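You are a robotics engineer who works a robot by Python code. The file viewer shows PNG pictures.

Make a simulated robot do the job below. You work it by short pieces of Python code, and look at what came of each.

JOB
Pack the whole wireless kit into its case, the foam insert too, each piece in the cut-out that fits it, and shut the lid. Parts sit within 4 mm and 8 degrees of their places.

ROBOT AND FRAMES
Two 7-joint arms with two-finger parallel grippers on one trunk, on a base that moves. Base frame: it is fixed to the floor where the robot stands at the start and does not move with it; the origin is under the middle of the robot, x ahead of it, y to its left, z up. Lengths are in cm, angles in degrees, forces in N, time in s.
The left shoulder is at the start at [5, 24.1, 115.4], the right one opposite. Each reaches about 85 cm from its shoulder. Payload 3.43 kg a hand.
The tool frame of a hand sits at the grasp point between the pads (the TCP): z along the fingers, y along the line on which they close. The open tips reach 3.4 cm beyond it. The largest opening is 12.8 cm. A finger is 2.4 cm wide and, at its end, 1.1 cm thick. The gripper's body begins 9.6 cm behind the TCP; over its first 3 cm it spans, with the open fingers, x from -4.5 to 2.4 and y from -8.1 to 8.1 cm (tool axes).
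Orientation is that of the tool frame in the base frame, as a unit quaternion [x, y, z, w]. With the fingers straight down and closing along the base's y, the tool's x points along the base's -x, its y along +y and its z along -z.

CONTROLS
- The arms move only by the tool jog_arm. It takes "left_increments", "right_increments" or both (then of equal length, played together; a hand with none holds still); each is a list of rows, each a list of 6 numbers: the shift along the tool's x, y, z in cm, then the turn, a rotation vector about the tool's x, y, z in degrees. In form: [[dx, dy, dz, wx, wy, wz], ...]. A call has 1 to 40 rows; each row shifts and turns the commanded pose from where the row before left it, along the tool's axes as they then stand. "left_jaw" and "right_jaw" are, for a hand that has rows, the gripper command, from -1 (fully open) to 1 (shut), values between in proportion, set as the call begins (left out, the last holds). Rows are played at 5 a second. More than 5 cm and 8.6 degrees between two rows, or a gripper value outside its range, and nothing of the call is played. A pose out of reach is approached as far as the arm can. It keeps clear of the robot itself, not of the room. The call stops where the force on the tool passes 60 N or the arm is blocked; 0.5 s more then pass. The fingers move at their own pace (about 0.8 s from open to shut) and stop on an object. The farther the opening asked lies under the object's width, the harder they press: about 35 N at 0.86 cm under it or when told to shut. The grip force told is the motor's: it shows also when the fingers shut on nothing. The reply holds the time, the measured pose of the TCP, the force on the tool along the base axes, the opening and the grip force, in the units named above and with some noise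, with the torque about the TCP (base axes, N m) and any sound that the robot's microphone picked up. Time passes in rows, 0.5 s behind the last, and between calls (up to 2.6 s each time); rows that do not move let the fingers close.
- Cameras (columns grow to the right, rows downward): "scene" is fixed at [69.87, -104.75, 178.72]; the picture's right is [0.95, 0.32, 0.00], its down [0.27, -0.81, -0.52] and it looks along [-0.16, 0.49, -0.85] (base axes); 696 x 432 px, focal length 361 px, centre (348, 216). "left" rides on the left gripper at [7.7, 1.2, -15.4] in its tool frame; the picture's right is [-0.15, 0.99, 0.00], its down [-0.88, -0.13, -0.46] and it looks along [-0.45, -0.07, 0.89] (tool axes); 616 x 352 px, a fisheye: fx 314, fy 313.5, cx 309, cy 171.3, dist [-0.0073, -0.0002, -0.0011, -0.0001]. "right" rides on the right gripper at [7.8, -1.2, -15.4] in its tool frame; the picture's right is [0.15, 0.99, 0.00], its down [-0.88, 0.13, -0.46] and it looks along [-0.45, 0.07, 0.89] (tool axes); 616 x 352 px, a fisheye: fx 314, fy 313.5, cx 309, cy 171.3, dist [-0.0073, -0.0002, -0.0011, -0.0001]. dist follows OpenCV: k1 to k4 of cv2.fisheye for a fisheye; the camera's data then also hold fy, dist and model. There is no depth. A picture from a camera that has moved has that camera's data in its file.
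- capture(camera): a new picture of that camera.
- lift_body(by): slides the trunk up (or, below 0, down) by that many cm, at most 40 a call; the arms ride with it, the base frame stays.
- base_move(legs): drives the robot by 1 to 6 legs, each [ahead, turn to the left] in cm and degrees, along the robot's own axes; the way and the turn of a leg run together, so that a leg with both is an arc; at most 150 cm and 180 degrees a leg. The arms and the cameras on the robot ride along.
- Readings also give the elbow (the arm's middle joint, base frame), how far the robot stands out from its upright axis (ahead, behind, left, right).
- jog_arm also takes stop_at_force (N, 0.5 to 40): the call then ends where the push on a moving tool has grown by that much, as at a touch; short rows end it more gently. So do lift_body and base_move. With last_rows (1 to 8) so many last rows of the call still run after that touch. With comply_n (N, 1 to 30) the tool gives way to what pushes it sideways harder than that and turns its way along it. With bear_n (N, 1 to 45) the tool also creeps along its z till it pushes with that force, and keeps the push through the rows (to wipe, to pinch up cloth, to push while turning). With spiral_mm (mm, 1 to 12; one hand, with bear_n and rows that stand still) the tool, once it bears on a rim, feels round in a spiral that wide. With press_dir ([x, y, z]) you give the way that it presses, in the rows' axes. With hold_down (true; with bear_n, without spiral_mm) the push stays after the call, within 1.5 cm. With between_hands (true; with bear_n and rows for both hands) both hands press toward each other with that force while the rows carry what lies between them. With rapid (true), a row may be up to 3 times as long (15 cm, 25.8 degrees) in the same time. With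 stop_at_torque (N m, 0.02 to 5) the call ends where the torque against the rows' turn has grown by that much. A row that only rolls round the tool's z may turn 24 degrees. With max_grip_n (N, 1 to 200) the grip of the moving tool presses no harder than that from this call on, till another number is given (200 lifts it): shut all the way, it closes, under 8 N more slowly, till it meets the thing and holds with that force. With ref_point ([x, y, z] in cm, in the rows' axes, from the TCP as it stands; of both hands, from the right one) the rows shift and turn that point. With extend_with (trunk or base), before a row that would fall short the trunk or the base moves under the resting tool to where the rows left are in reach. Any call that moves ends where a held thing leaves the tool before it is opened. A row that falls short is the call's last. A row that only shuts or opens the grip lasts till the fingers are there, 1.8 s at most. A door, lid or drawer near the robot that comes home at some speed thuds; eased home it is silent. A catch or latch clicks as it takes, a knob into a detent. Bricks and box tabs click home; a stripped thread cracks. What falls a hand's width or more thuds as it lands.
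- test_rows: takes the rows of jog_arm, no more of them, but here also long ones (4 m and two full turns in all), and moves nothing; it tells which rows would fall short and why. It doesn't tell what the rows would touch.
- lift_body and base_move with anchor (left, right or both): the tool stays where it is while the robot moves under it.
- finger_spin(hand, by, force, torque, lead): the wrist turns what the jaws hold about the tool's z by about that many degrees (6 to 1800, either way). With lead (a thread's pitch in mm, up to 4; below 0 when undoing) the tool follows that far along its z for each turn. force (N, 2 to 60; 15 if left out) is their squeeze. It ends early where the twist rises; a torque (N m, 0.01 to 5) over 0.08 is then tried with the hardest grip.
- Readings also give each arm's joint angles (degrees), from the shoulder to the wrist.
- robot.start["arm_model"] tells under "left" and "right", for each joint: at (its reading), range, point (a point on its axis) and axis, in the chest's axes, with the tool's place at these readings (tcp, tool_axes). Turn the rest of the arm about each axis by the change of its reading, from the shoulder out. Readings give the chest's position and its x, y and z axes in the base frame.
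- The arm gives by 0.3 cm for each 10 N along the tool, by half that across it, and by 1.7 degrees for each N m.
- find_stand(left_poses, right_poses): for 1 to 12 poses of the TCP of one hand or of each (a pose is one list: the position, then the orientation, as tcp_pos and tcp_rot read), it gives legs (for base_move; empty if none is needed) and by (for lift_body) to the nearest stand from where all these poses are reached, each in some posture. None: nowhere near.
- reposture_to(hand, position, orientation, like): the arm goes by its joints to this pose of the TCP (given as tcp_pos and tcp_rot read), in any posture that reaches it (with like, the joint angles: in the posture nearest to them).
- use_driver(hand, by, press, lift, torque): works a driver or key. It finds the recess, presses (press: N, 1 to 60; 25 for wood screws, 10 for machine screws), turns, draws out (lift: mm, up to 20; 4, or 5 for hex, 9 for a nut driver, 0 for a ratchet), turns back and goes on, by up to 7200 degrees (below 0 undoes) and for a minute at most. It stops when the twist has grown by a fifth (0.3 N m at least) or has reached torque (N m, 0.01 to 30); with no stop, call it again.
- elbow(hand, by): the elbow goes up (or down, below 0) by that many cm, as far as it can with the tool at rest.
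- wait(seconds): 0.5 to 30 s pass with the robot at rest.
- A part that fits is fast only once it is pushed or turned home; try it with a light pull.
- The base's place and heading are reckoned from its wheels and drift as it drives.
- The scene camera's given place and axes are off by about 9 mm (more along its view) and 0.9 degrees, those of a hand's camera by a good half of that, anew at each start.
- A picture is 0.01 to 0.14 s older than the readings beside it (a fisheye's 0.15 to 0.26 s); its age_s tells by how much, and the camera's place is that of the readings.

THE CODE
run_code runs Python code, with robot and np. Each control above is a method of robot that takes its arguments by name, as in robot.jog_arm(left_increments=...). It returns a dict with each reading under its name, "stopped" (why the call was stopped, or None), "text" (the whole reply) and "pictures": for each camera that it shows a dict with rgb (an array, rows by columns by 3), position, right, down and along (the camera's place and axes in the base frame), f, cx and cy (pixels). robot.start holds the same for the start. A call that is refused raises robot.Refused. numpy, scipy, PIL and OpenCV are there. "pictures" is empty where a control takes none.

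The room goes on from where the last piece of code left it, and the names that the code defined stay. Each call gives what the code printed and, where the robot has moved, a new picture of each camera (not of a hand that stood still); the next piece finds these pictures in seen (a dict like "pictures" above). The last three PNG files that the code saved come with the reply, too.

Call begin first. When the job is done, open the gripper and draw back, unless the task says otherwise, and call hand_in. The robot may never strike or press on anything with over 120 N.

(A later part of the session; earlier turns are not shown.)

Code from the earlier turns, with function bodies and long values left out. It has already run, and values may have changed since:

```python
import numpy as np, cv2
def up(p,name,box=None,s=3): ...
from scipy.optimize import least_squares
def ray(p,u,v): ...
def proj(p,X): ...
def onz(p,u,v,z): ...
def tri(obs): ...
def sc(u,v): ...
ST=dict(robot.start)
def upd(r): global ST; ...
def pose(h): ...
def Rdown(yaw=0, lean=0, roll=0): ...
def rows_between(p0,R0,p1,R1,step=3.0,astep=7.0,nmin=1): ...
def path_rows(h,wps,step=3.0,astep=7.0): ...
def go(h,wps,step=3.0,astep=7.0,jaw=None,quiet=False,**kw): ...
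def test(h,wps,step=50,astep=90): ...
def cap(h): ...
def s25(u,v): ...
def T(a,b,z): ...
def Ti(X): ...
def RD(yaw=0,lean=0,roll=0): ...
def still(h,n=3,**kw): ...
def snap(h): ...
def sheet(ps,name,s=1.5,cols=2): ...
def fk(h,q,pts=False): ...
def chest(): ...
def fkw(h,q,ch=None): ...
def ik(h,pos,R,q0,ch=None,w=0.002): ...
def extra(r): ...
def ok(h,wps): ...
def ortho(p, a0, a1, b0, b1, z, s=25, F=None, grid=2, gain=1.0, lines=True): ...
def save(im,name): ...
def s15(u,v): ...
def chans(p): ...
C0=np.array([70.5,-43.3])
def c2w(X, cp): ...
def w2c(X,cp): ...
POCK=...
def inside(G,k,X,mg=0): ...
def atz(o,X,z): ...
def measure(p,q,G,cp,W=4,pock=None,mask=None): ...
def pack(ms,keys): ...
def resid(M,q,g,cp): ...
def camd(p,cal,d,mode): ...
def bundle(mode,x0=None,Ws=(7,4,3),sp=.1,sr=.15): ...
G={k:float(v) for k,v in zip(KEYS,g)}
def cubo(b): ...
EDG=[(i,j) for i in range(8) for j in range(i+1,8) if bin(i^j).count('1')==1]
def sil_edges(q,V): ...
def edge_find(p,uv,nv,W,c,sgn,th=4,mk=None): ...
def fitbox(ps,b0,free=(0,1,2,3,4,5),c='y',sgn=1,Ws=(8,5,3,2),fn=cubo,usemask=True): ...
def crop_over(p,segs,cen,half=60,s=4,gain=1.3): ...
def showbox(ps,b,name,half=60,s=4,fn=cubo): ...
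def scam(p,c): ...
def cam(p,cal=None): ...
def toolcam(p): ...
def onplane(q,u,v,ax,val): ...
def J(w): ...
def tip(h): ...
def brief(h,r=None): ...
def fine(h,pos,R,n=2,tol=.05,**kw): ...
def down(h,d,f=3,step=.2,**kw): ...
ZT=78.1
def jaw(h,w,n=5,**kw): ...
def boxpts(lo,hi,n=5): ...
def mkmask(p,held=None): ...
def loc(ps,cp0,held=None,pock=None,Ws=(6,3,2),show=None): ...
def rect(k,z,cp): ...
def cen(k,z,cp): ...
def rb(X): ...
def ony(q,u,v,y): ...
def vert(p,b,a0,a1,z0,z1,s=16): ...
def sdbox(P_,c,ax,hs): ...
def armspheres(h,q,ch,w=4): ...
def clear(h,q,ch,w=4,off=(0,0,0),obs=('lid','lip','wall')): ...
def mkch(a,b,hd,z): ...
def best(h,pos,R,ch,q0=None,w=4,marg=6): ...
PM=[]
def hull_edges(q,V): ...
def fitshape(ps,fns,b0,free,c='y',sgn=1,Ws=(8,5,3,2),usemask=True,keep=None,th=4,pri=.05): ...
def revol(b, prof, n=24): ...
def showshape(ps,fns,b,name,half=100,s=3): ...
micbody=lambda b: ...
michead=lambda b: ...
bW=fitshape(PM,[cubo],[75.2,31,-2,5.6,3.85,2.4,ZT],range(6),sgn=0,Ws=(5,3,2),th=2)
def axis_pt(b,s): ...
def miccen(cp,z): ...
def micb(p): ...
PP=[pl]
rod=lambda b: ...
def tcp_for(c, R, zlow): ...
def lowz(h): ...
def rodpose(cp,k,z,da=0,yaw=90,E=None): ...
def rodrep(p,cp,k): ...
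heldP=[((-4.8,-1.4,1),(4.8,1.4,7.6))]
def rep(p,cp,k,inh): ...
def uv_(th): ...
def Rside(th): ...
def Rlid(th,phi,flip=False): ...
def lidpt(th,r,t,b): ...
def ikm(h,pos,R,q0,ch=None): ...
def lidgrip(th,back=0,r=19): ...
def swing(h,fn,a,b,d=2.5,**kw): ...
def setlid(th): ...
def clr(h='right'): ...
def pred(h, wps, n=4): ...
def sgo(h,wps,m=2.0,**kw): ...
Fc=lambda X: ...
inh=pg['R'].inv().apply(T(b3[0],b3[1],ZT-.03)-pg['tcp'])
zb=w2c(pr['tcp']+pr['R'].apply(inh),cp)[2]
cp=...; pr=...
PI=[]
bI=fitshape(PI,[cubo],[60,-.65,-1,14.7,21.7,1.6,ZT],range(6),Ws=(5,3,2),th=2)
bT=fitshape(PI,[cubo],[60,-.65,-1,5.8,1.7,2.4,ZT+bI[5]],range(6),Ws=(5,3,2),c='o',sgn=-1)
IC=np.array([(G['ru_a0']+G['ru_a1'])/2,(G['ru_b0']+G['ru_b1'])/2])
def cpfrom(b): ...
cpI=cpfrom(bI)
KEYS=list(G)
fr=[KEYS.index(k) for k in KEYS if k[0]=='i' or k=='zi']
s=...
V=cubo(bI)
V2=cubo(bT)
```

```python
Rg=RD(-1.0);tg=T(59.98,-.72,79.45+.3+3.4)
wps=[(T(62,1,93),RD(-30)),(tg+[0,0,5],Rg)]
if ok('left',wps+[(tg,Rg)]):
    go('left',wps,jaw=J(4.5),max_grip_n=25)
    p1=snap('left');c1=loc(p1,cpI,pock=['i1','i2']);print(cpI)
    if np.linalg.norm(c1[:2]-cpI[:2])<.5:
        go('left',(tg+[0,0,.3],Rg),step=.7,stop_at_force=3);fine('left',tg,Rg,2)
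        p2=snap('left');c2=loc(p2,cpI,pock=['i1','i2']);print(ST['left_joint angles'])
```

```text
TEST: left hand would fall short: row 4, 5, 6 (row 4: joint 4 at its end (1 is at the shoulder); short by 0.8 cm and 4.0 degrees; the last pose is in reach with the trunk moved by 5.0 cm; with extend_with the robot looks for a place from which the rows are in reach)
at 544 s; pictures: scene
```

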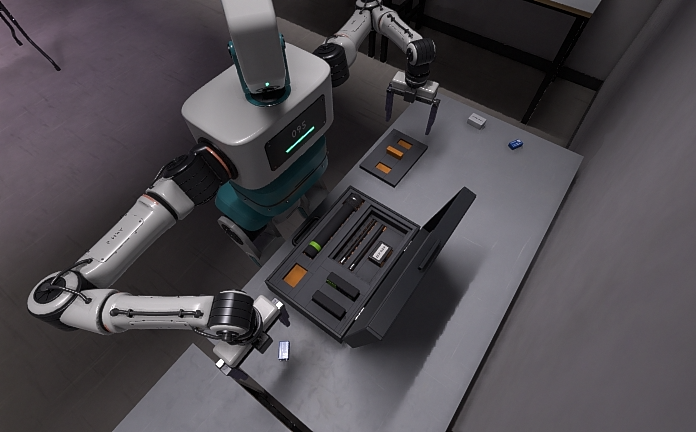

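```python
wps=[(T(70,8,96),RD(0)),(T(88,24,90),RD(65,22))]
assert ok('left',wps)
go('left',wps,jaw=J(5.5),max_grip_n=12)
p1=snap('left')
bB1=fitshape([p1,PP[3],PP[4]],[cubo],[92.6,29.2,70,4.45,2.55,1.65,ZT],[0,1,2],Ws=(10,6,4,2),c='r')
showbox([p1,PP[3],PP[4]],bB1,'o1.png',40,6)
```

```text
left t 549.3 T [87.94 24.15 89.89] zax [ 0.16  0.34 -0.93] yaw 65.5 F [-0.5 -0.3 -0.5] open 5.87 grip 0.7 stop None
   err [-0.01  0.16 -0.11] 0.5 deg
fit [92.5  29.59 61.92  4.45  2.55  1.65 78.1 ] n 68 med 0.44
at 550 s; pictures: scene, left, o1.png
```

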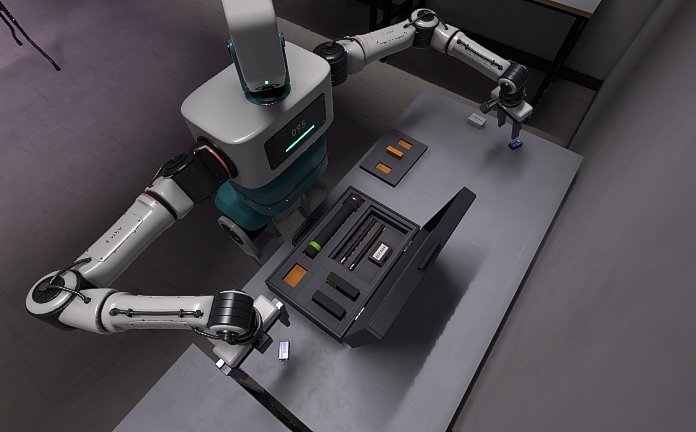

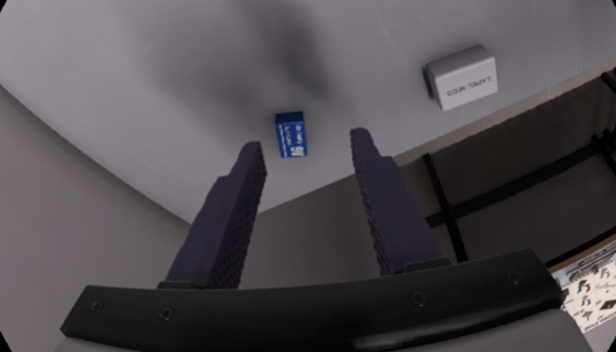

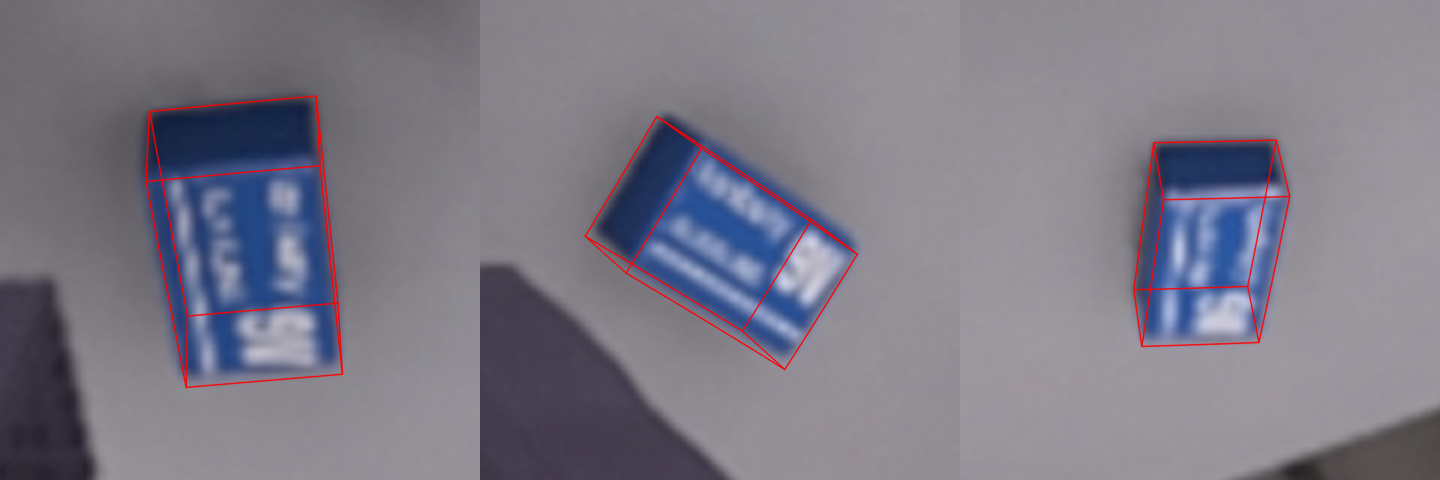

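```python
Rg=RD(bB1[2],25);tp=T(bB1[0]+.1,bB1[1]+.2,ZT+.2+1.2*np.sin(np.radians(25)));tg=tp-Rg.apply([0,0,3.4])
assert ok('left',[(tg+[0,0,4],Rg),(tg,Rg)])
go('left',(tg+[0,0,4],Rg));go('left',(tg+[0,0,.5],Rg),step=1,stop_at_force=3);go('left',(tg,Rg),step=.15,stop_at_force=3)
p2=snap('left');b2=fitshape([p2],[cubo],bB1,[0,1,2],Ws=(6,4,2),c='r');print(lowz('left'))
if np.linalg.norm(b2[:2]-bB1[:2])<.6:
    jaw('left',0,8,max_grip_n=12);pg=snap('left');z0=pg['tcp'][2]
    go('left',(pg['tcp']+[0,0,5],pg['R']),step=1.5)
```

```text
left t 551.3 T [91.86 28.64 86.02] zax [ 0.19  0.37 -0.91] yaw 62.3 F [ 0.3 -0.6  0.4] open 5.47 grip 0.0 stop None
   err [-0.03  0.13  0.13] 0.5 deg
left t 553.1 T [91.96 28.62 82.16] zax [ 0.2   0.37 -0.91] yaw 61.9 F [0.5 0.6 0.4] open 5.47 grip 0.1 stop None
   err [ 0.06  0.08 -0.23] 0.1 deg
left t 554.0 T [91.92 28.54 81.77] zax [ 0.2   0.37 -0.91] yaw 61.9 F [-0.  -0.3  0.9] open 5.47 grip 0.0 stop None
   err [-0.    0.02 -0.12] 0.1 deg
fit [92.46 29.63 61.72  4.45  2.55  1.65 78.1 ] n 40 med 0.38
78.17682223524963
  > left_mean force: [0.0, 0.09, -0.15]
  > right_mean force: [0.1, 0.12, -0.01]
left t 559.0 T [91.93 28.52 81.77] zax [ 0.2   0.37 -0.91] yaw 61.8 F [-0.6 -0.6 -0.3] open 2.57 grip 9.0 stop None
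left t 561.2 T [91.93 28.48 86.97] zax [ 0.2   0.37 -0.91] yaw 61.8 F [ 0.3  0.5 -0.3] open 2.57 grip 9.8 stop None
   err [-0.01 -0.04  0.2 ] 0.1 deg
at 561 s; pictures: scene, left
```

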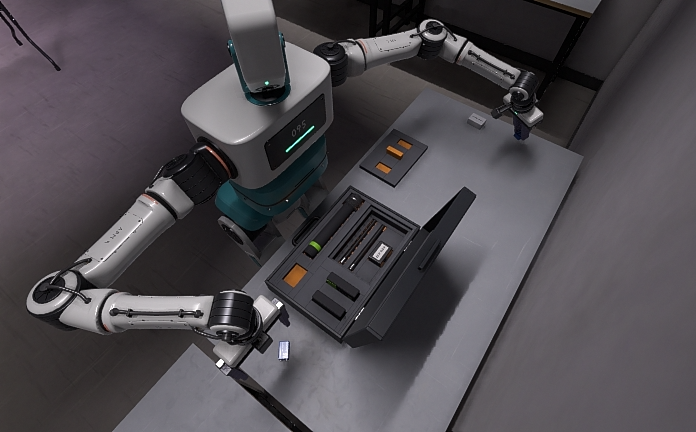

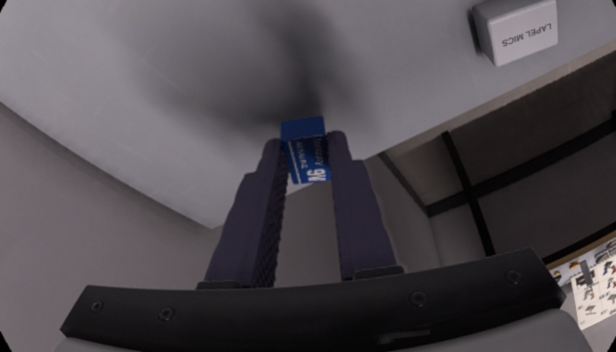

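```python
R=RD(0,25)
wps=[(T(80,8,z0+5),R),(T(80,8,z0+.8),R)]
assert ok('left',wps)
go('left',wps,step=2.5);r=down('left',1.4,3,.15);print(pose('left')[0][2]-z0)
jaw('left',4.5,5);p,R=pose('left');go('left',(p+[0,0,9],R))
go('left',(T(75.9,31.5,90),RD(-4.4)),jaw=J(7))
p1=snap('left');b1=fitshape([p1],[cubo],bW,[0,1,2],sgn=0,Ws=(6,3,2),th=2);showbox([p1],b1,'o1.png',60,6)
```

```text
left t 564.1 T [80.04  8.07 82.4 ] zax [ 0.42  0.01 -0.91] yaw 0.2 F [ 0.4  0.2 -0.9] open 2.57 grip 9.6 stop None
   err [ 0.06  0.06 -0.17] 0.5 deg
  > stopped in row 7 (left hand): the force on the tool changed by as much as was asked; the commanded pose now lies on the row's line, as far along as the tool got
left t 565.9 T [80.01  8.07 81.76] zax [ 0.42  0.   -0.91] yaw 0.3 F [0.8 0.2 0.7] open 2.57 grip 9.4 stop stopped in row 7 (left hand): the force on the tool changed by as much as was asked; the commanded pose now lies on the row's line, as far along as the tool got
   err [-0.03  0.01  0.76] 0.2 deg
-0.009999999999990905
  > left_mean force: [0.24, 0.04, -0.27]
  > right_mean force: [-0.24, -0.17, -0.14]
left t 567.5 T [80.01  8.09 81.77] zax [ 0.42  0.   -0.91] yaw -0.3 F [-0.7  1.  -0.3] open 4.46 grip 0.0 stop None
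left t 568.6 T [79.95  8.18 90.96] zax [ 0.42  0.   -0.91] yaw -0.1 F [-0.1  0.9  0.4] open 4.46 grip 0.1 stop None
   err [-0.03  0.1   0.19] 0.2 deg
left t 570.6 T [75.9  31.21 90.04] zax [ 0.   -0.01 -1.  ] yaw -4.4 F [-0.2 -0.9  0.5] open 6.96 grip 0.1 stop None
   err [-0.09 -0.28  0.04] 0.4 deg
fit [75.95 31.82 -4.66  5.55  3.7   2.54 78.1 ] n 44 med 0.59
at 572 s; pictures: scene, left, o1.png
```

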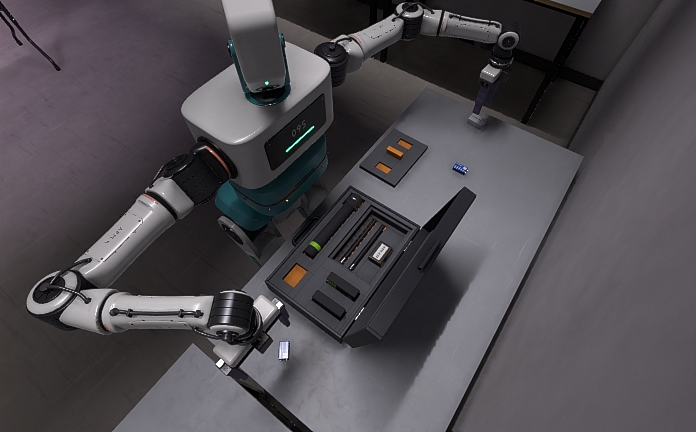

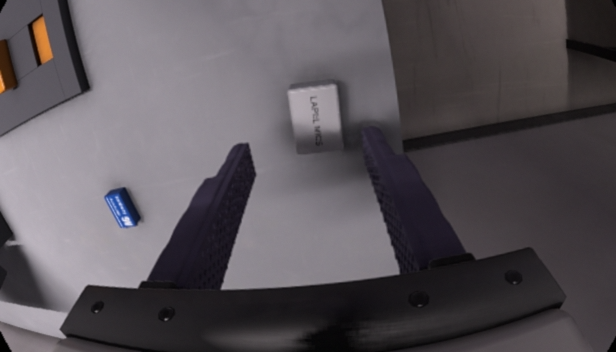

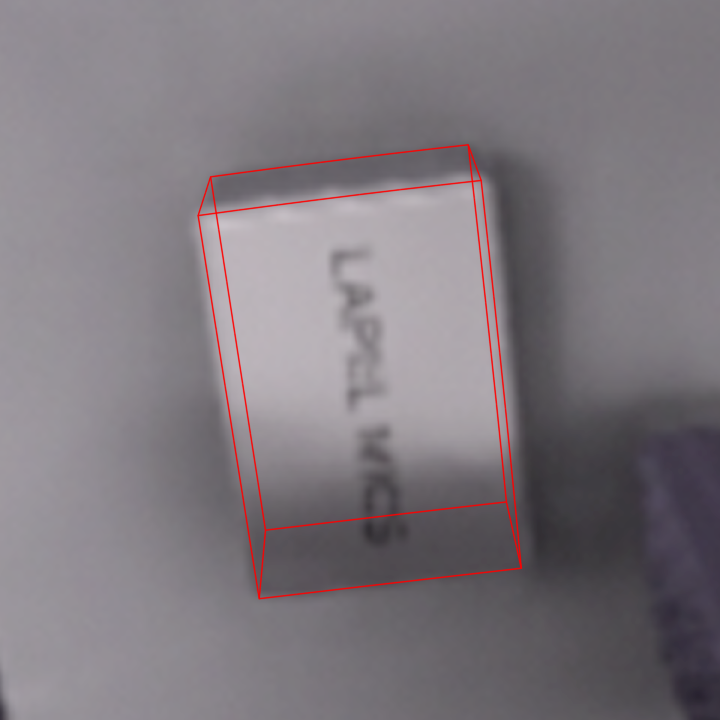

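```python
bt=fitshape([p1]+PM[:2],[cubo],[75.9,31.8,-4.5,5.65,3.9,.02,80.65],[0,1,2,3,4,6],sgn=-1,Ws=(4,3,2),th=2)
bt=fitshape([p1],[cubo],bt,[0,1,2],sgn=-1,Ws=(4,3,2),th=2)
Rg=RD(bt[2]);tg=T(bt[0],bt[1],ZT+1.35+3.4)
go('left',(tg+[0,0,.4],Rg),step=1,stop_at_force=3);fine('left',tg,Rg,1)
p2=snap('left');b2=fitshape([p2],[cubo],bt,[0,1,2],sgn=-1,Ws=(5,3,2),th=2)
if np.linalg.norm(b2[:2]-bt[:2])<.5:
    jaw('left',0,8,max_grip_n=14);pg=snap('left')
    b3=fitshape([pg],[cubo],b2,[0],sgn=-1,Ws=(4,3,2),th=2)
    inh=pg['R'].inv().apply(T(b3[0],b3[1],ZT-.05)-pg['tcp']);print(inh);inh[1]=0
    go('left',(pg['tcp']+[0,0,6],pg['R']),step=1.5)
    showbox([p2,pg],b3,'o1.png',70,5)
```

```text
fit [76.05 31.83 -4.64  5.71  3.92  0.02 80.26] n 83 med 0.1
fit [76.05 31.83 -4.49  5.71  3.92  0.02 80.26] n 35 med 0.1
left t 574.8 T [76.13 31.81 83.1 ] zax [-0.  0. -1.] yaw -4.4 F [ 0.2 -0.6 -0.6] open 6.96 grip 0.0 stop None
   err [ 0.07 -0.04 -0.15] 0.3 deg
left t 575.4 T [75.96 31.96 82.94] zax [-0.  0. -1.] yaw -4.5 F [-0.4  0.1 -0.3] open 6.96 grip 0.2 stop None
   err [-0.09  0.13  0.09] 0.26 deg
fit [76.13 31.81 -4.35  5.71  3.92  0.02 80.26] n 43 med 0.36
  > left_mean force: [-0.08, -0.01, 0.02]
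  > right_mean force: [0.0, -0.06, 0.17]
left t 580.2 T [75.98 31.97 82.94] zax [-0.  0. -1.] yaw -4.5 F [ 0.3  0.7 -0.4] open 3.92 grip 13.6 stop None
fit [76.13 31.81 -4.35  5.71  3.92  0.02 80.26] n 21 med 0.42
[-0.17 -0.15  4.89]
left t 582.4 T [75.95 31.85 88.96] zax [-0.  0. -1.] yaw -4.5 F [ 0.5 -0.5 -0.5] open 3.92 grip 13.3 stop None
   err [-0.07 -0.1   0.02] 0.0 deg
at 582 s; pictures: scene, left, o1.png
```

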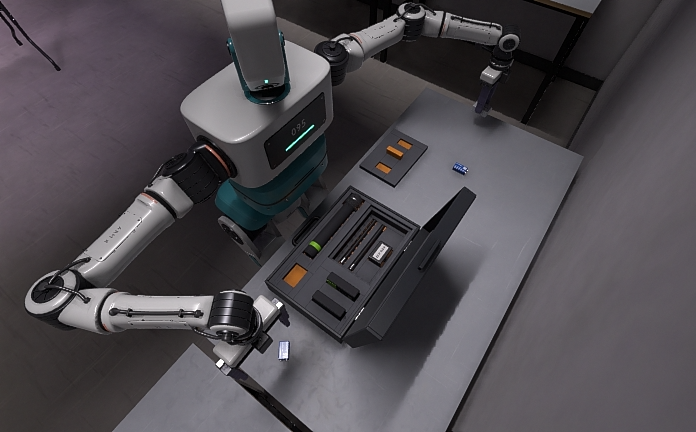

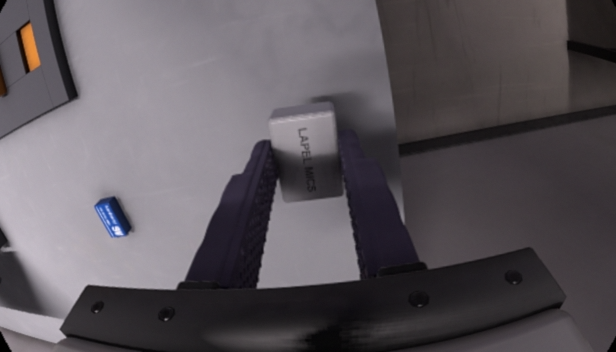

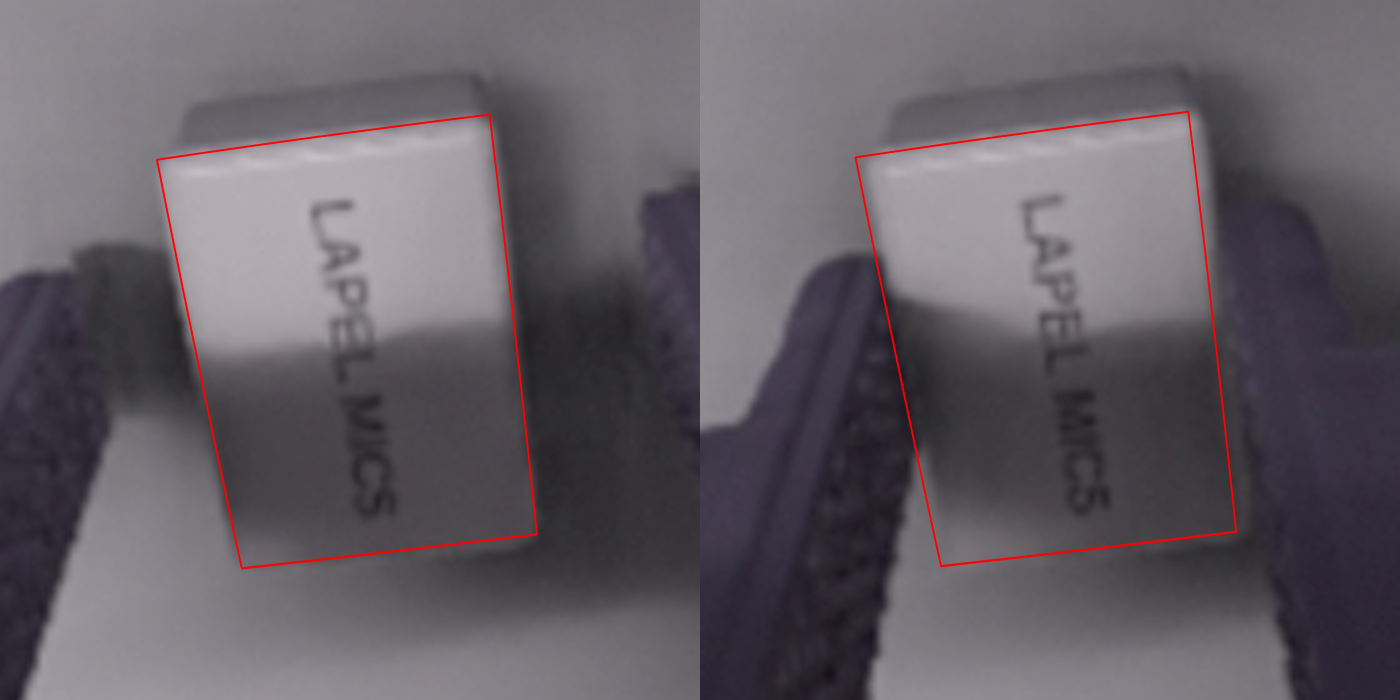

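```python
go('left',(T(74,10,98),RD(-20)))
go('right',(T(68,-82,100),RD(0)))
r=upd(robot.base_move(legs=[[-9,0]]));extra(r);print(r['stopped'],Ti(ST['chest position']),ST['robot x, y, heading'])
heldW=[((-3.2,-2,2.5),(2.9,2,5))]
Rp=RD(-90+cp[2]);tg=cen('ad',G['zt']+3.5,cp)-Rp.apply(inh)
wps=[(T(68,-20,97),RD(-60)),(T(64,-48,96),Rp),(tg,Rp)]
if ok('left',wps+[(tg-[0,0,5],Rp)]):
    go('left',wps);print(ST['left_joint angles'])
    pl=snap('left');pr=snap('right');cp2=loc(pr,cp,pock=['ru','rl','ad'],Ws=(8,4,2));cp=loc(pl,cp2,heldW,pock=['ad']);rep(pl,cp,'ad',inh)
    save(crop_over(pl,rect('ad',G['zt'],cp),cen('ad',84,cp),100,4),'o1.png')
```

```text
left t 584.5 T [74.07 10.06 98.05] zax [-0. -0. -1.] yaw -20.2 F [ 0.9  0.3 -0.4] open 3.92 grip 13.8 stop None
   err [0.09 0.04 0.05] 0.3 deg
right t 585.5 T [ 67.94 -82.06  99.88] zax [ 0.  0. -1.] yaw -0.2 F [0.3 0.5 0.1] open 12.82 grip 0.0 stop None
   err [-0.07 -0.04 -0.12] 0.3 deg
None [ 28.26 -35.75 115.66] [16.27, -42.46, -18.4]
TEST: left hand would fall short: row 6, 7 (row 6: the arm would meet the robot's body; short by 2.8 cm and 0.0 degrees; no clear posture reaches the last pose from here; it does with the tool turned by [-13.0, -7.0, 0.0] degrees about the base axes; with extend_with the robot looks for a place from which the rows are in reach)
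at 587 s; pictures: scene, right, left
```

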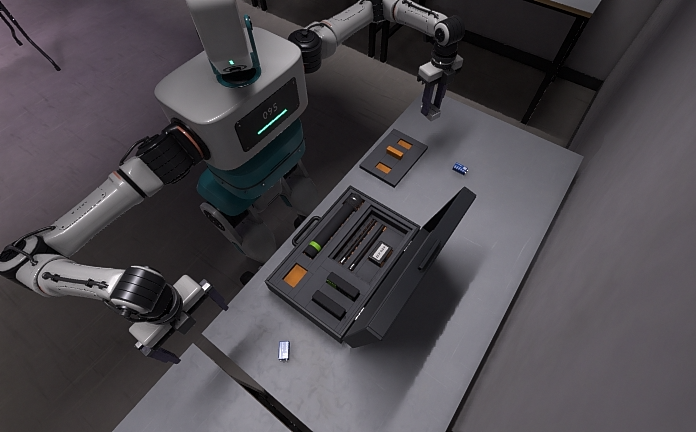

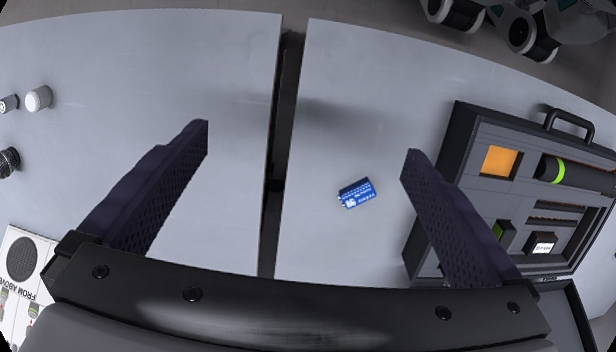

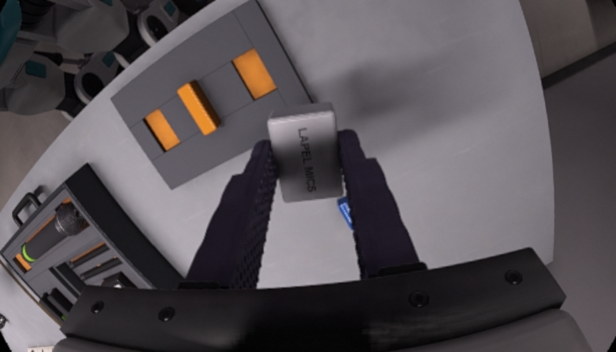

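```python
r=upd(robot.base_move(legs=[[0,-20]]));extra(r);print(r['stopped'],Ti(ST['chest position']),ST['robot x, y, heading']);brief('left');brief('right')
wps=[(T(70,-24,97),RD(-60)),(T(64,-48,96),Rp),(tg,Rp)]
if ok('left',wps+[(tg-[0,0,5],Rp)]):
    go('left',wps[:2]);print(ST['left_joint angles'])
    pl=snap('left');cp=loc(pl,cp,heldW,pock=['ru','rl','ad'],Ws=(10,6,3,2))
    Rp=RD(-90+cp[2]);tg=cen('ad',G['zt']+3.5,cp)-Rp.apply(inh);go('left',(tg,Rp))
    pl=snap('left');rep(pl,cp,'ad',inh)
    save(crop_over(pl,rect('ad',G['zt'],cp)+rect('mb',G['zt'],cp)+rect('p1',G['zt'],cp),cen('ad',84,cp),150,3),'o1.png')
```

```text
None [ 28.22 -35.75 115.66] [16.23, -42.65, -38.7]
left t 588.8 T [78.92 -5.61 98.07] zax [-0.   -0.01 -1.  ] yaw -40.5 F [ 0.6  0.2 -1.6] open 3.92 grip 13.0 stop None
right t 588.8 T [ 40.93 -89.72  99.98] zax [-0.  0. -1.] yaw -20.6 F [0.1 0.  0.3] open 12.82 grip 0.1 stop None
left t 592.5 T [ 63.77 -47.72  96.12] zax [ 0.    0.01 -1.  ] yaw -89.9 F [ 0.5 -0.2 -0.2] open 3.92 grip 13.3 stop None
   err [-0.13  0.33  0.12] 0.4 deg
[86.6, 16.8, -79.3, 106.3, 89.8, -100.6, 20.6]
case [-0.07  0.05 -0.03  0.18] n 87 med 0.07
left t 594.7 T [ 62.3  -56.52  92.26] zax [ 0. -0. -1.] yaw -89.7 F [-0.3  0.4 -1.1] open 3.92 grip 13.5 stop None
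   err [-0.06 -0.18 -0.22] 0.5 deg
offset [ 0.03 -0.16  4.57] yaw -89.62 z axis [ 0. -0. -1.]
at 596 s; pictures: scene, right, left, o1.png
```

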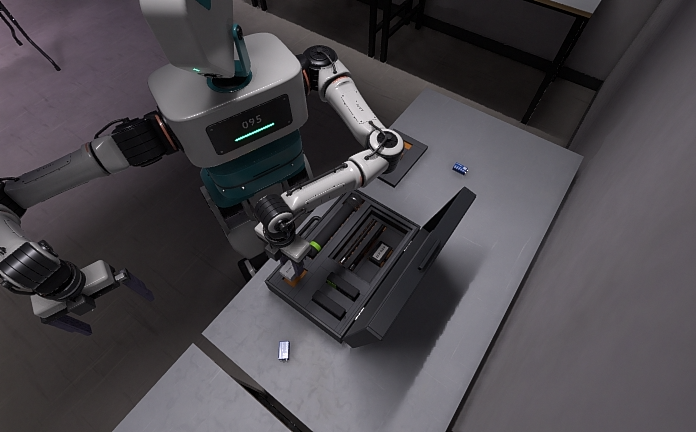

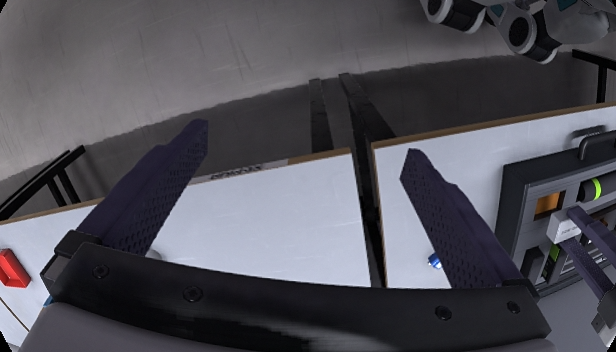

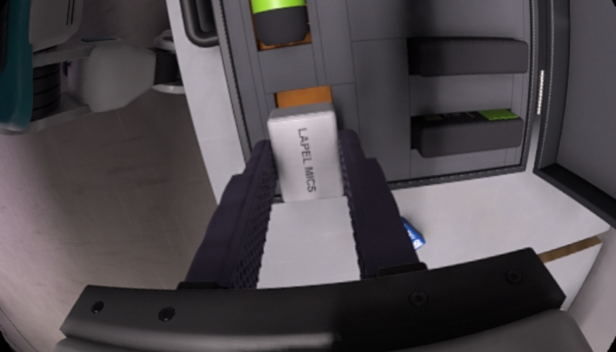

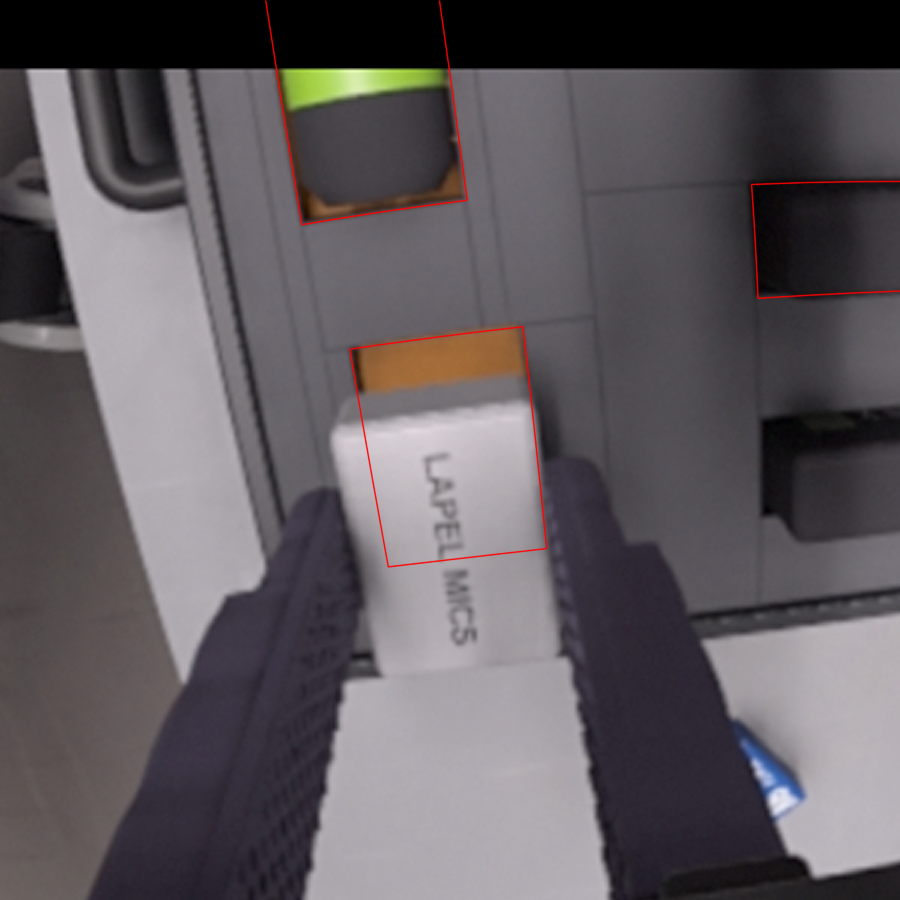

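```python
tg=cen('ad',G['zt']+.3,cp)-Rp.apply(inh);go('left',(tg+[0,0,.5],Rp),step=1,stop_at_force=3);fine('left',tg,Rp,2)
pl=snap('left');rep(pl,cp,'ad',inh)
V=pl['tcp']+pl['R'].apply(inh+np.array([[i*2.85,j*1.96,-k*2.2] for i in(-1,1) for j in(-1,1) for k in(0,1)]))
save(np.hstack([crop_over(pl,s,cen('ad',84,cp),80,5) for s in(rect('ad',G['zt'],cp)+rect('mb',G['zt'],cp)+[(V[i],V[j]) for i,j in EDG],[])]),'o1.png')
```

```text
left t 597.2 T [ 62.43 -56.39  89.85] zax [ 0. -0. -1.] yaw -90.2 F [-1.1  0.1 -0.8] open 3.92 grip 13.2 stop None
   err [ 0.1  -0.09  0.07] 0.2 deg
left t 598.4 T [ 62.25 -56.3   89.24] zax [ 0.   -0.01 -1.  ] yaw -90.2 F [-0.2 -0.4 -1.2] open 3.92 grip 13.0 stop None
   err [-0.05  0.04 -0.04] 0.38 deg
offset [-0.03  0.05  1.52] yaw -90.12 z axis [ 0. -0. -1.]
at 599 s; pictures: scene, left, o1.png
```

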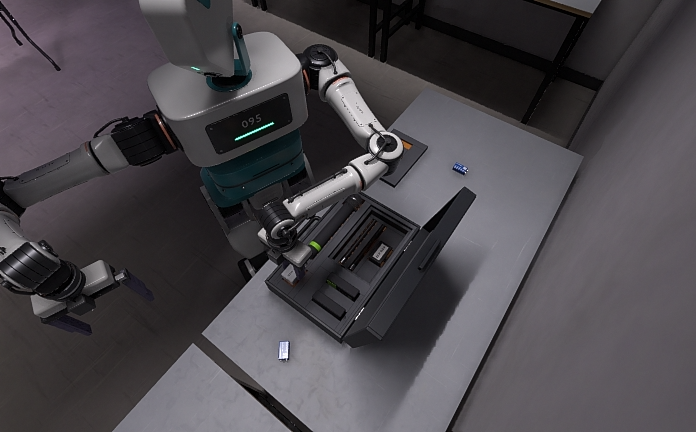

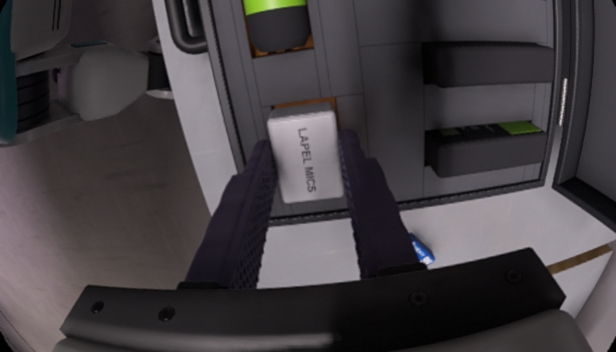

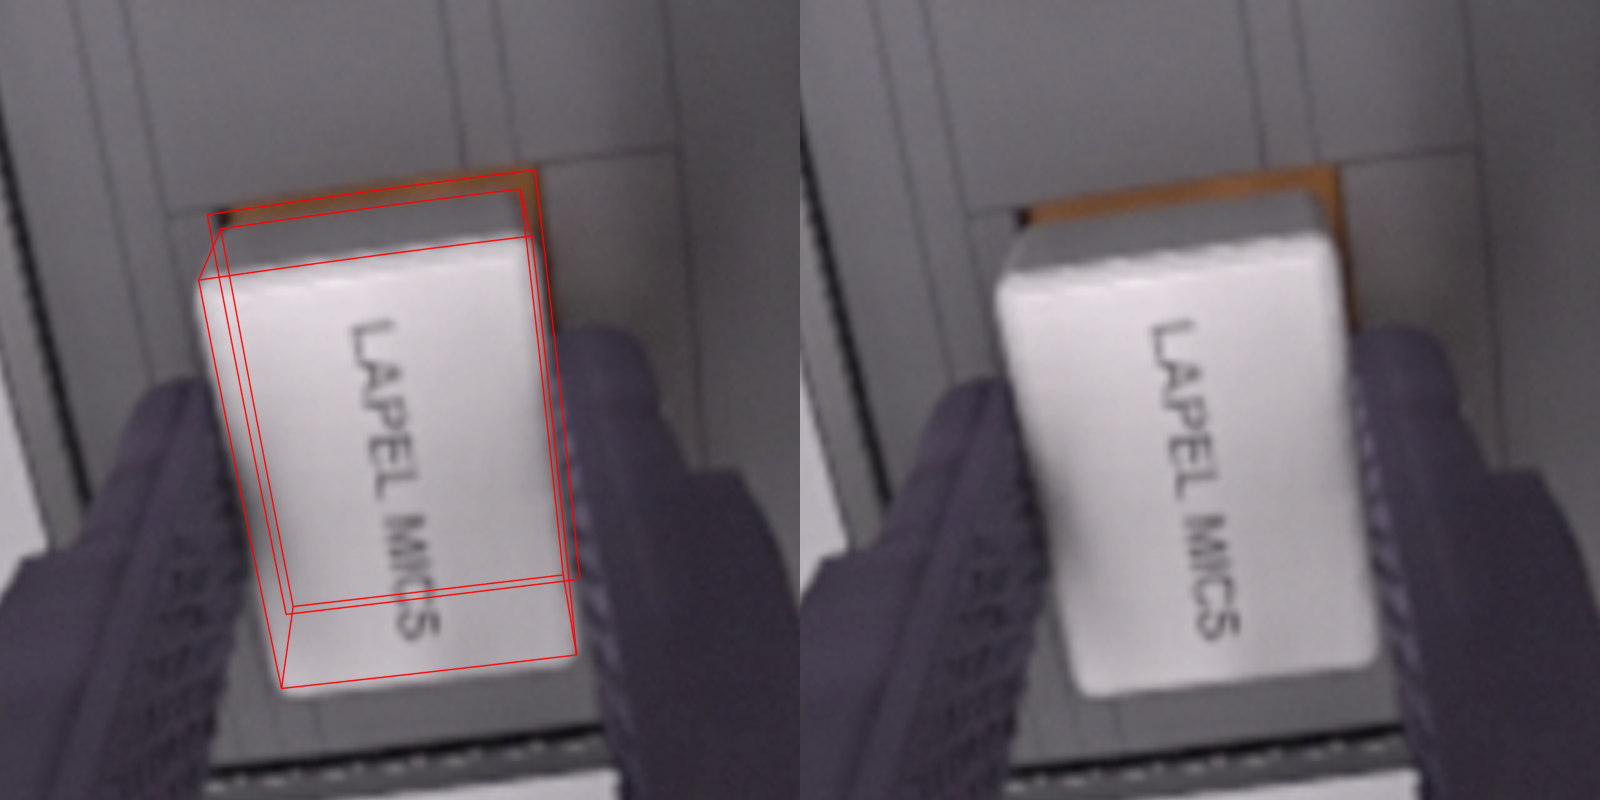

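```python
p,R=pose('left');go('left',(p+T(.1,.03,0),R),quiet=True)
r=down('left',1.9,4,.12)
pl=snap('left');rep(pl,cp,'ad',inh)
zb=w2c(pl['tcp']+pl['R'].apply(inh),cp)[2]
if zb<G['ad_z']+.45:
    jaw('left',5.2,5);p,R=pose('left');go('left',(p+[0,0,7],R),step=2)
    pl=snap('left');c=Ti(cen('ad',G['ad_z'],cp));showbox([pl],[c[0],c[1],90+cp[2],5.71,3.92,2.25,c[2]],'o1.png',60,6)
```

```text
> stopped in row 16 (left hand): the force on the tool changed by as much as was asked; the commanded pose now lies on the row's line, as far along as the tool got
left t 603.8 T [ 62.38 -56.41  87.58] zax [ 0. -0. -1.] yaw -90.2 F [0.  0.  1.1] open 3.92 grip 13.6 stop stopped in row 16 (left hand): the force on the tool changed by as much as was asked; the commanded pose now lies on the row's line, as far along as the tool got
   err [-0.02 -0.2   0.22] 0.0 deg
offset [ 0.09 -0.09 -0.13] yaw -90.12 z axis [ 0. -0. -1.]
  > left_mean force: [-0.12, 0.29, 0.32]
  > right_mean force: [-0.02, -0.01, -0.04]
left t 606.3 T [ 62.38 -56.41  87.58] zax [ 0. -0. -1.] yaw -90.2 F [-0.5 -0.1  0.4] open 5.22 grip 0.0 stop None
left t 607.6 T [ 62.24 -56.43  94.52] zax [ 0.   -0.01 -1.  ] yaw -90.2 F [-0.5  0.2  0.3] open 5.22 grip 0.0 stop None
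   err [-0.14  0.03 -0.06] 0.1 deg
at 609 s; pictures: scene, left, o1.png
```

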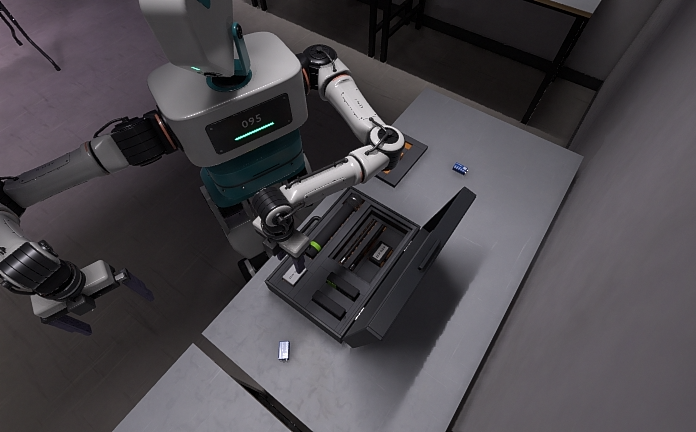

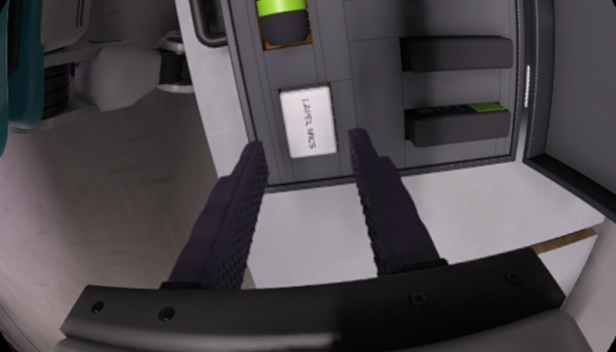

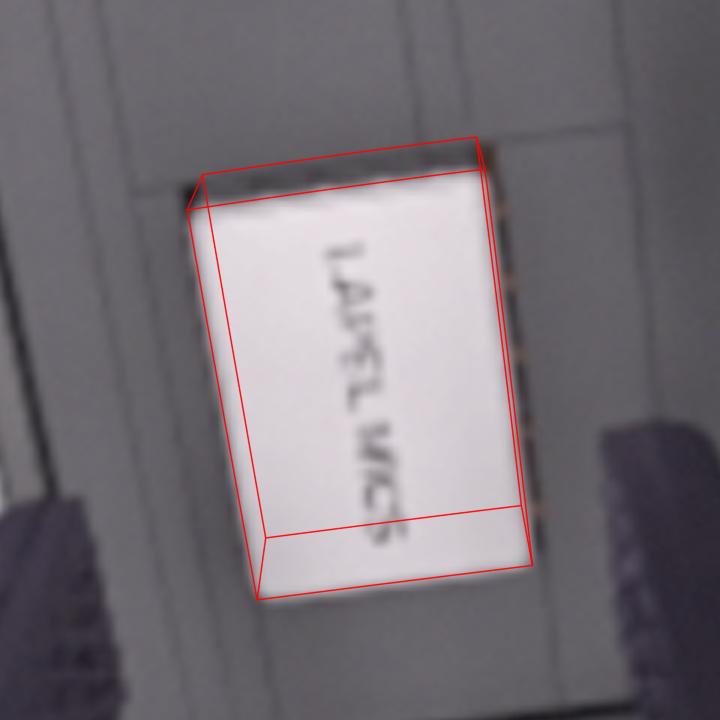

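```python
go('left',[(T(64,-48,98),RD(-80)),(T(68,-22,98),RD(-20))],jaw=-1)
r=upd(robot.base_move(legs=[[0,20]]));extra(r);print(r['stopped'],Ti(ST['chest position']),ST['robot x, y, heading'])
RC=[]
for pos,R in[(T(72,-36,93),RD(0)),(T(73,-36,95),RD(-90)),(T(76,-36,95),RD(0,-12))]:
    if ok('left',(pos,R)): go('left',(pos,R));RC.append(snap('left'))
cp=loc(RC,cp,pock=['ru','rl'],Ws=(8,4,2))
Fc=lambda X:c2w(X,cp)
ims=[]
for p in RC:
    im=ortho(p,64.5,83.5,-49,-23,G['zt'],34,F=Fc,grid=1,gain=1.5,lines=False)
    cv2.rectangle(im,(int((-23-G['ru_b1'])*34),int((83.5-G['ru_a1'])*34)),(int((-23-G['ru_b0'])*34),int((83.5-G['ru_a0'])*34)),(255,0,0),1);ims.append(im)
save(np.vstack(ims),'o1.png')
```

```text
left t 611.6 T [ 68.07 -21.92  98.31] zax [ 0.01 -0.   -1.  ] yaw -19.8 F [0.7 0.7 0.3] open 12.81 grip 0.1 stop None
   err [0.09 0.06 0.31] 0.4 deg
None [ 28.22 -35.85 115.96] [16.14, -42.67, -19.3]
left t 615.7 T [ 71.96 -36.19  93.07] zax [ 0.  0. -1.] yaw 0.0 F [0.6 0.1 0.2] open 12.81 grip 0.1 stop None
   err [-0.09 -0.17  0.07] 0.3 deg
left t 619.6 T [ 72.98 -35.93  94.94] zax [-0.  0. -1.] yaw -89.9 F [-0.2  0.6  0.2] open 12.81 grip 0.1 stop None
   err [ 0.    0.08 -0.06] 0.2 deg
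left t 623.6 T [ 76.15 -35.86  94.86] zax [-0.2  -0.   -0.98] yaw 0.3 F [-0.1 -0.3 -0.7] open 12.81 grip 0.0 stop None
   err [ 0.18  0.09 -0.14] 0.4 deg
case [-0.08 -0.15  0.09 -0.01] n 366 med 0.21
at 625 s; pictures: scene, right, left, o1.png
```

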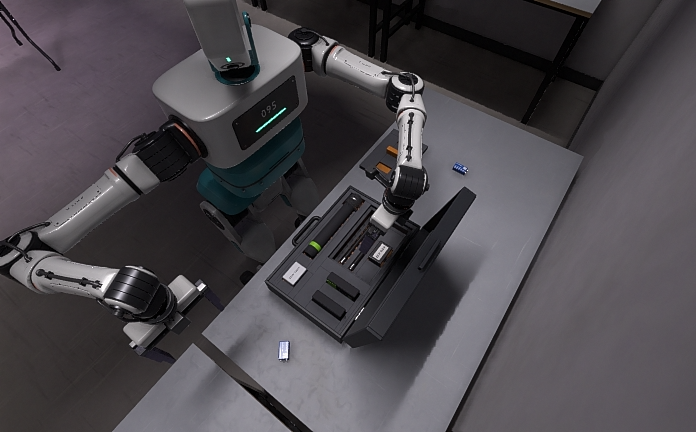

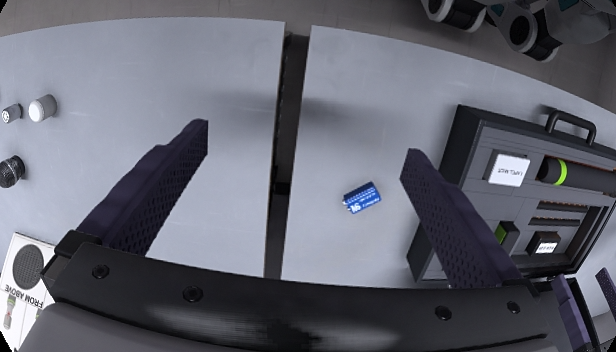

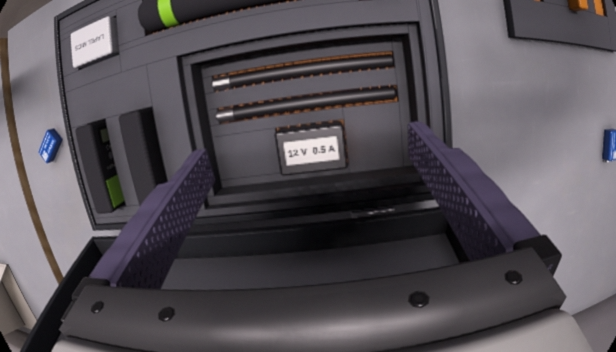

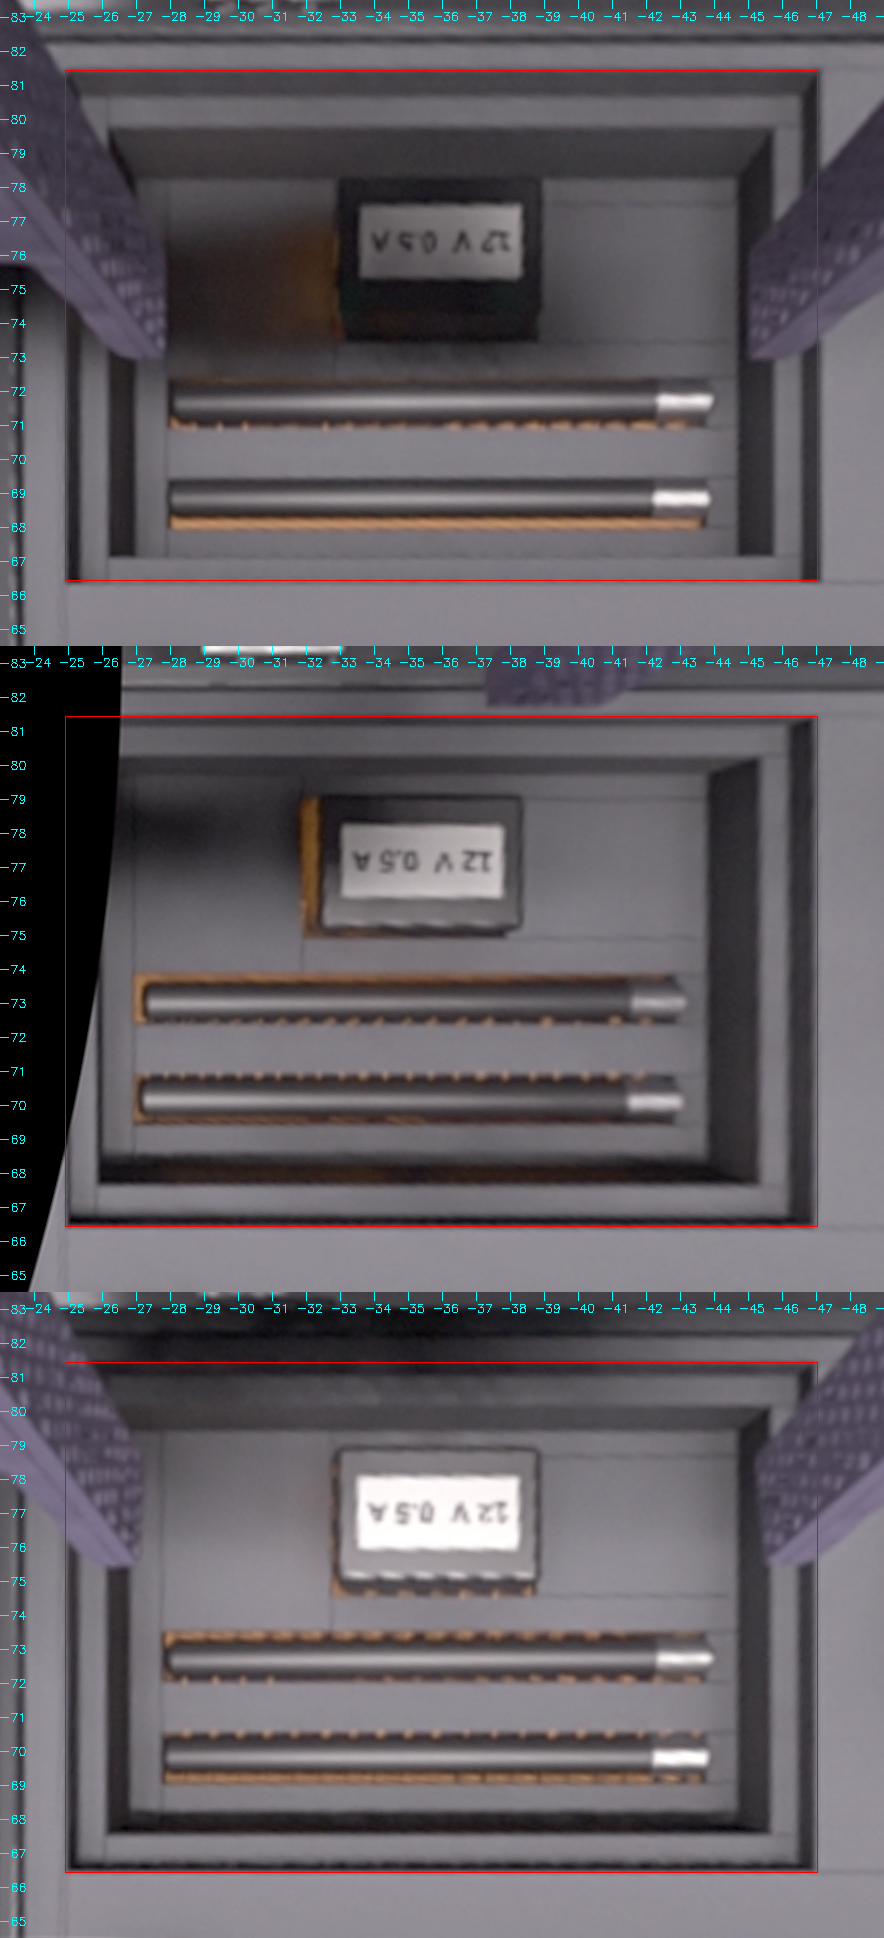

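```python
go('left',[(T(70,-30,97),RD(0)),(T(63,-1,93),RD(-1))],jaw=J(4.5),max_grip_n=25)
p1=snap('left');cpI=loc(p1,cpI,pock=['i1','i2'],Ws=(8,4,2))
c=c2w([*IC,G['zi']+.3+3.4],cpI);c[2]=79.45+.3+3.4;Rg=RD(cpI[2])
assert ok('left',[(c+[0,0,5],Rg),(c,Rg)])
go('left',(c+[0,0,5],Rg));p2=snap('left');c1=loc(p2,cpI,pock=['i1','i2'])
if np.linalg.norm(c1[:2]-cpI[:2])<.5:
    go('left',(c+[0,0,.3],Rg),step=.7,stop_at_force=3);fine('left',c,Rg,2)
    p3=snap('left');c2=loc(p3,cpI,pock=['i1','i2']);print(ST['left_joint angles'])
```

```text
left t 627.8 T [62.95 -1.11 93.22] zax [-0.   -0.01 -1.  ] yaw -1.3 F [-0.9 -1.  -0.7] open 4.52 grip 0.1 stop None
   err [-0.08 -0.09  0.22] 0.4 deg
case [-14.17  35.18  -1.05  -4.64] n 37 med 0.07
left t 629.8 T [59.95 -0.85 88.14] zax [ 0.  0. -1.] yaw -0.9 F [ 0.  -0.7 -1.2] open 4.52 grip 0.0 stop None
   err [ 0.06 -0.01 -0.01] 0.2 deg
case [-14.    35.31  -0.9   -4.59] n 33 med 0.15
left t 633.1 T [59.74 -0.75 83.68] zax [ 0.  0. -1.] yaw -0.9 F [-1.2  0.5  0.4] open 4.52 grip 0.1 stop None
   err [-0.11  0.15  0.23] 0.2 deg
left t 634.5 T [59.87 -0.76 83.16] zax [ 0.  0. -1.] yaw -0.9 F [0.2 0.4 0.3] open 4.52 grip 0.0 stop None
   err [-0.02  0.1   0.01] 0.21 deg
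case [-14.08  35.25  -1.13  -4.61] n 39 med 0.28
[66.9, 87.0, -86.1, 129.9, 76.3, -76.1, 45.7]
at 635 s; pictures: scene, left
```

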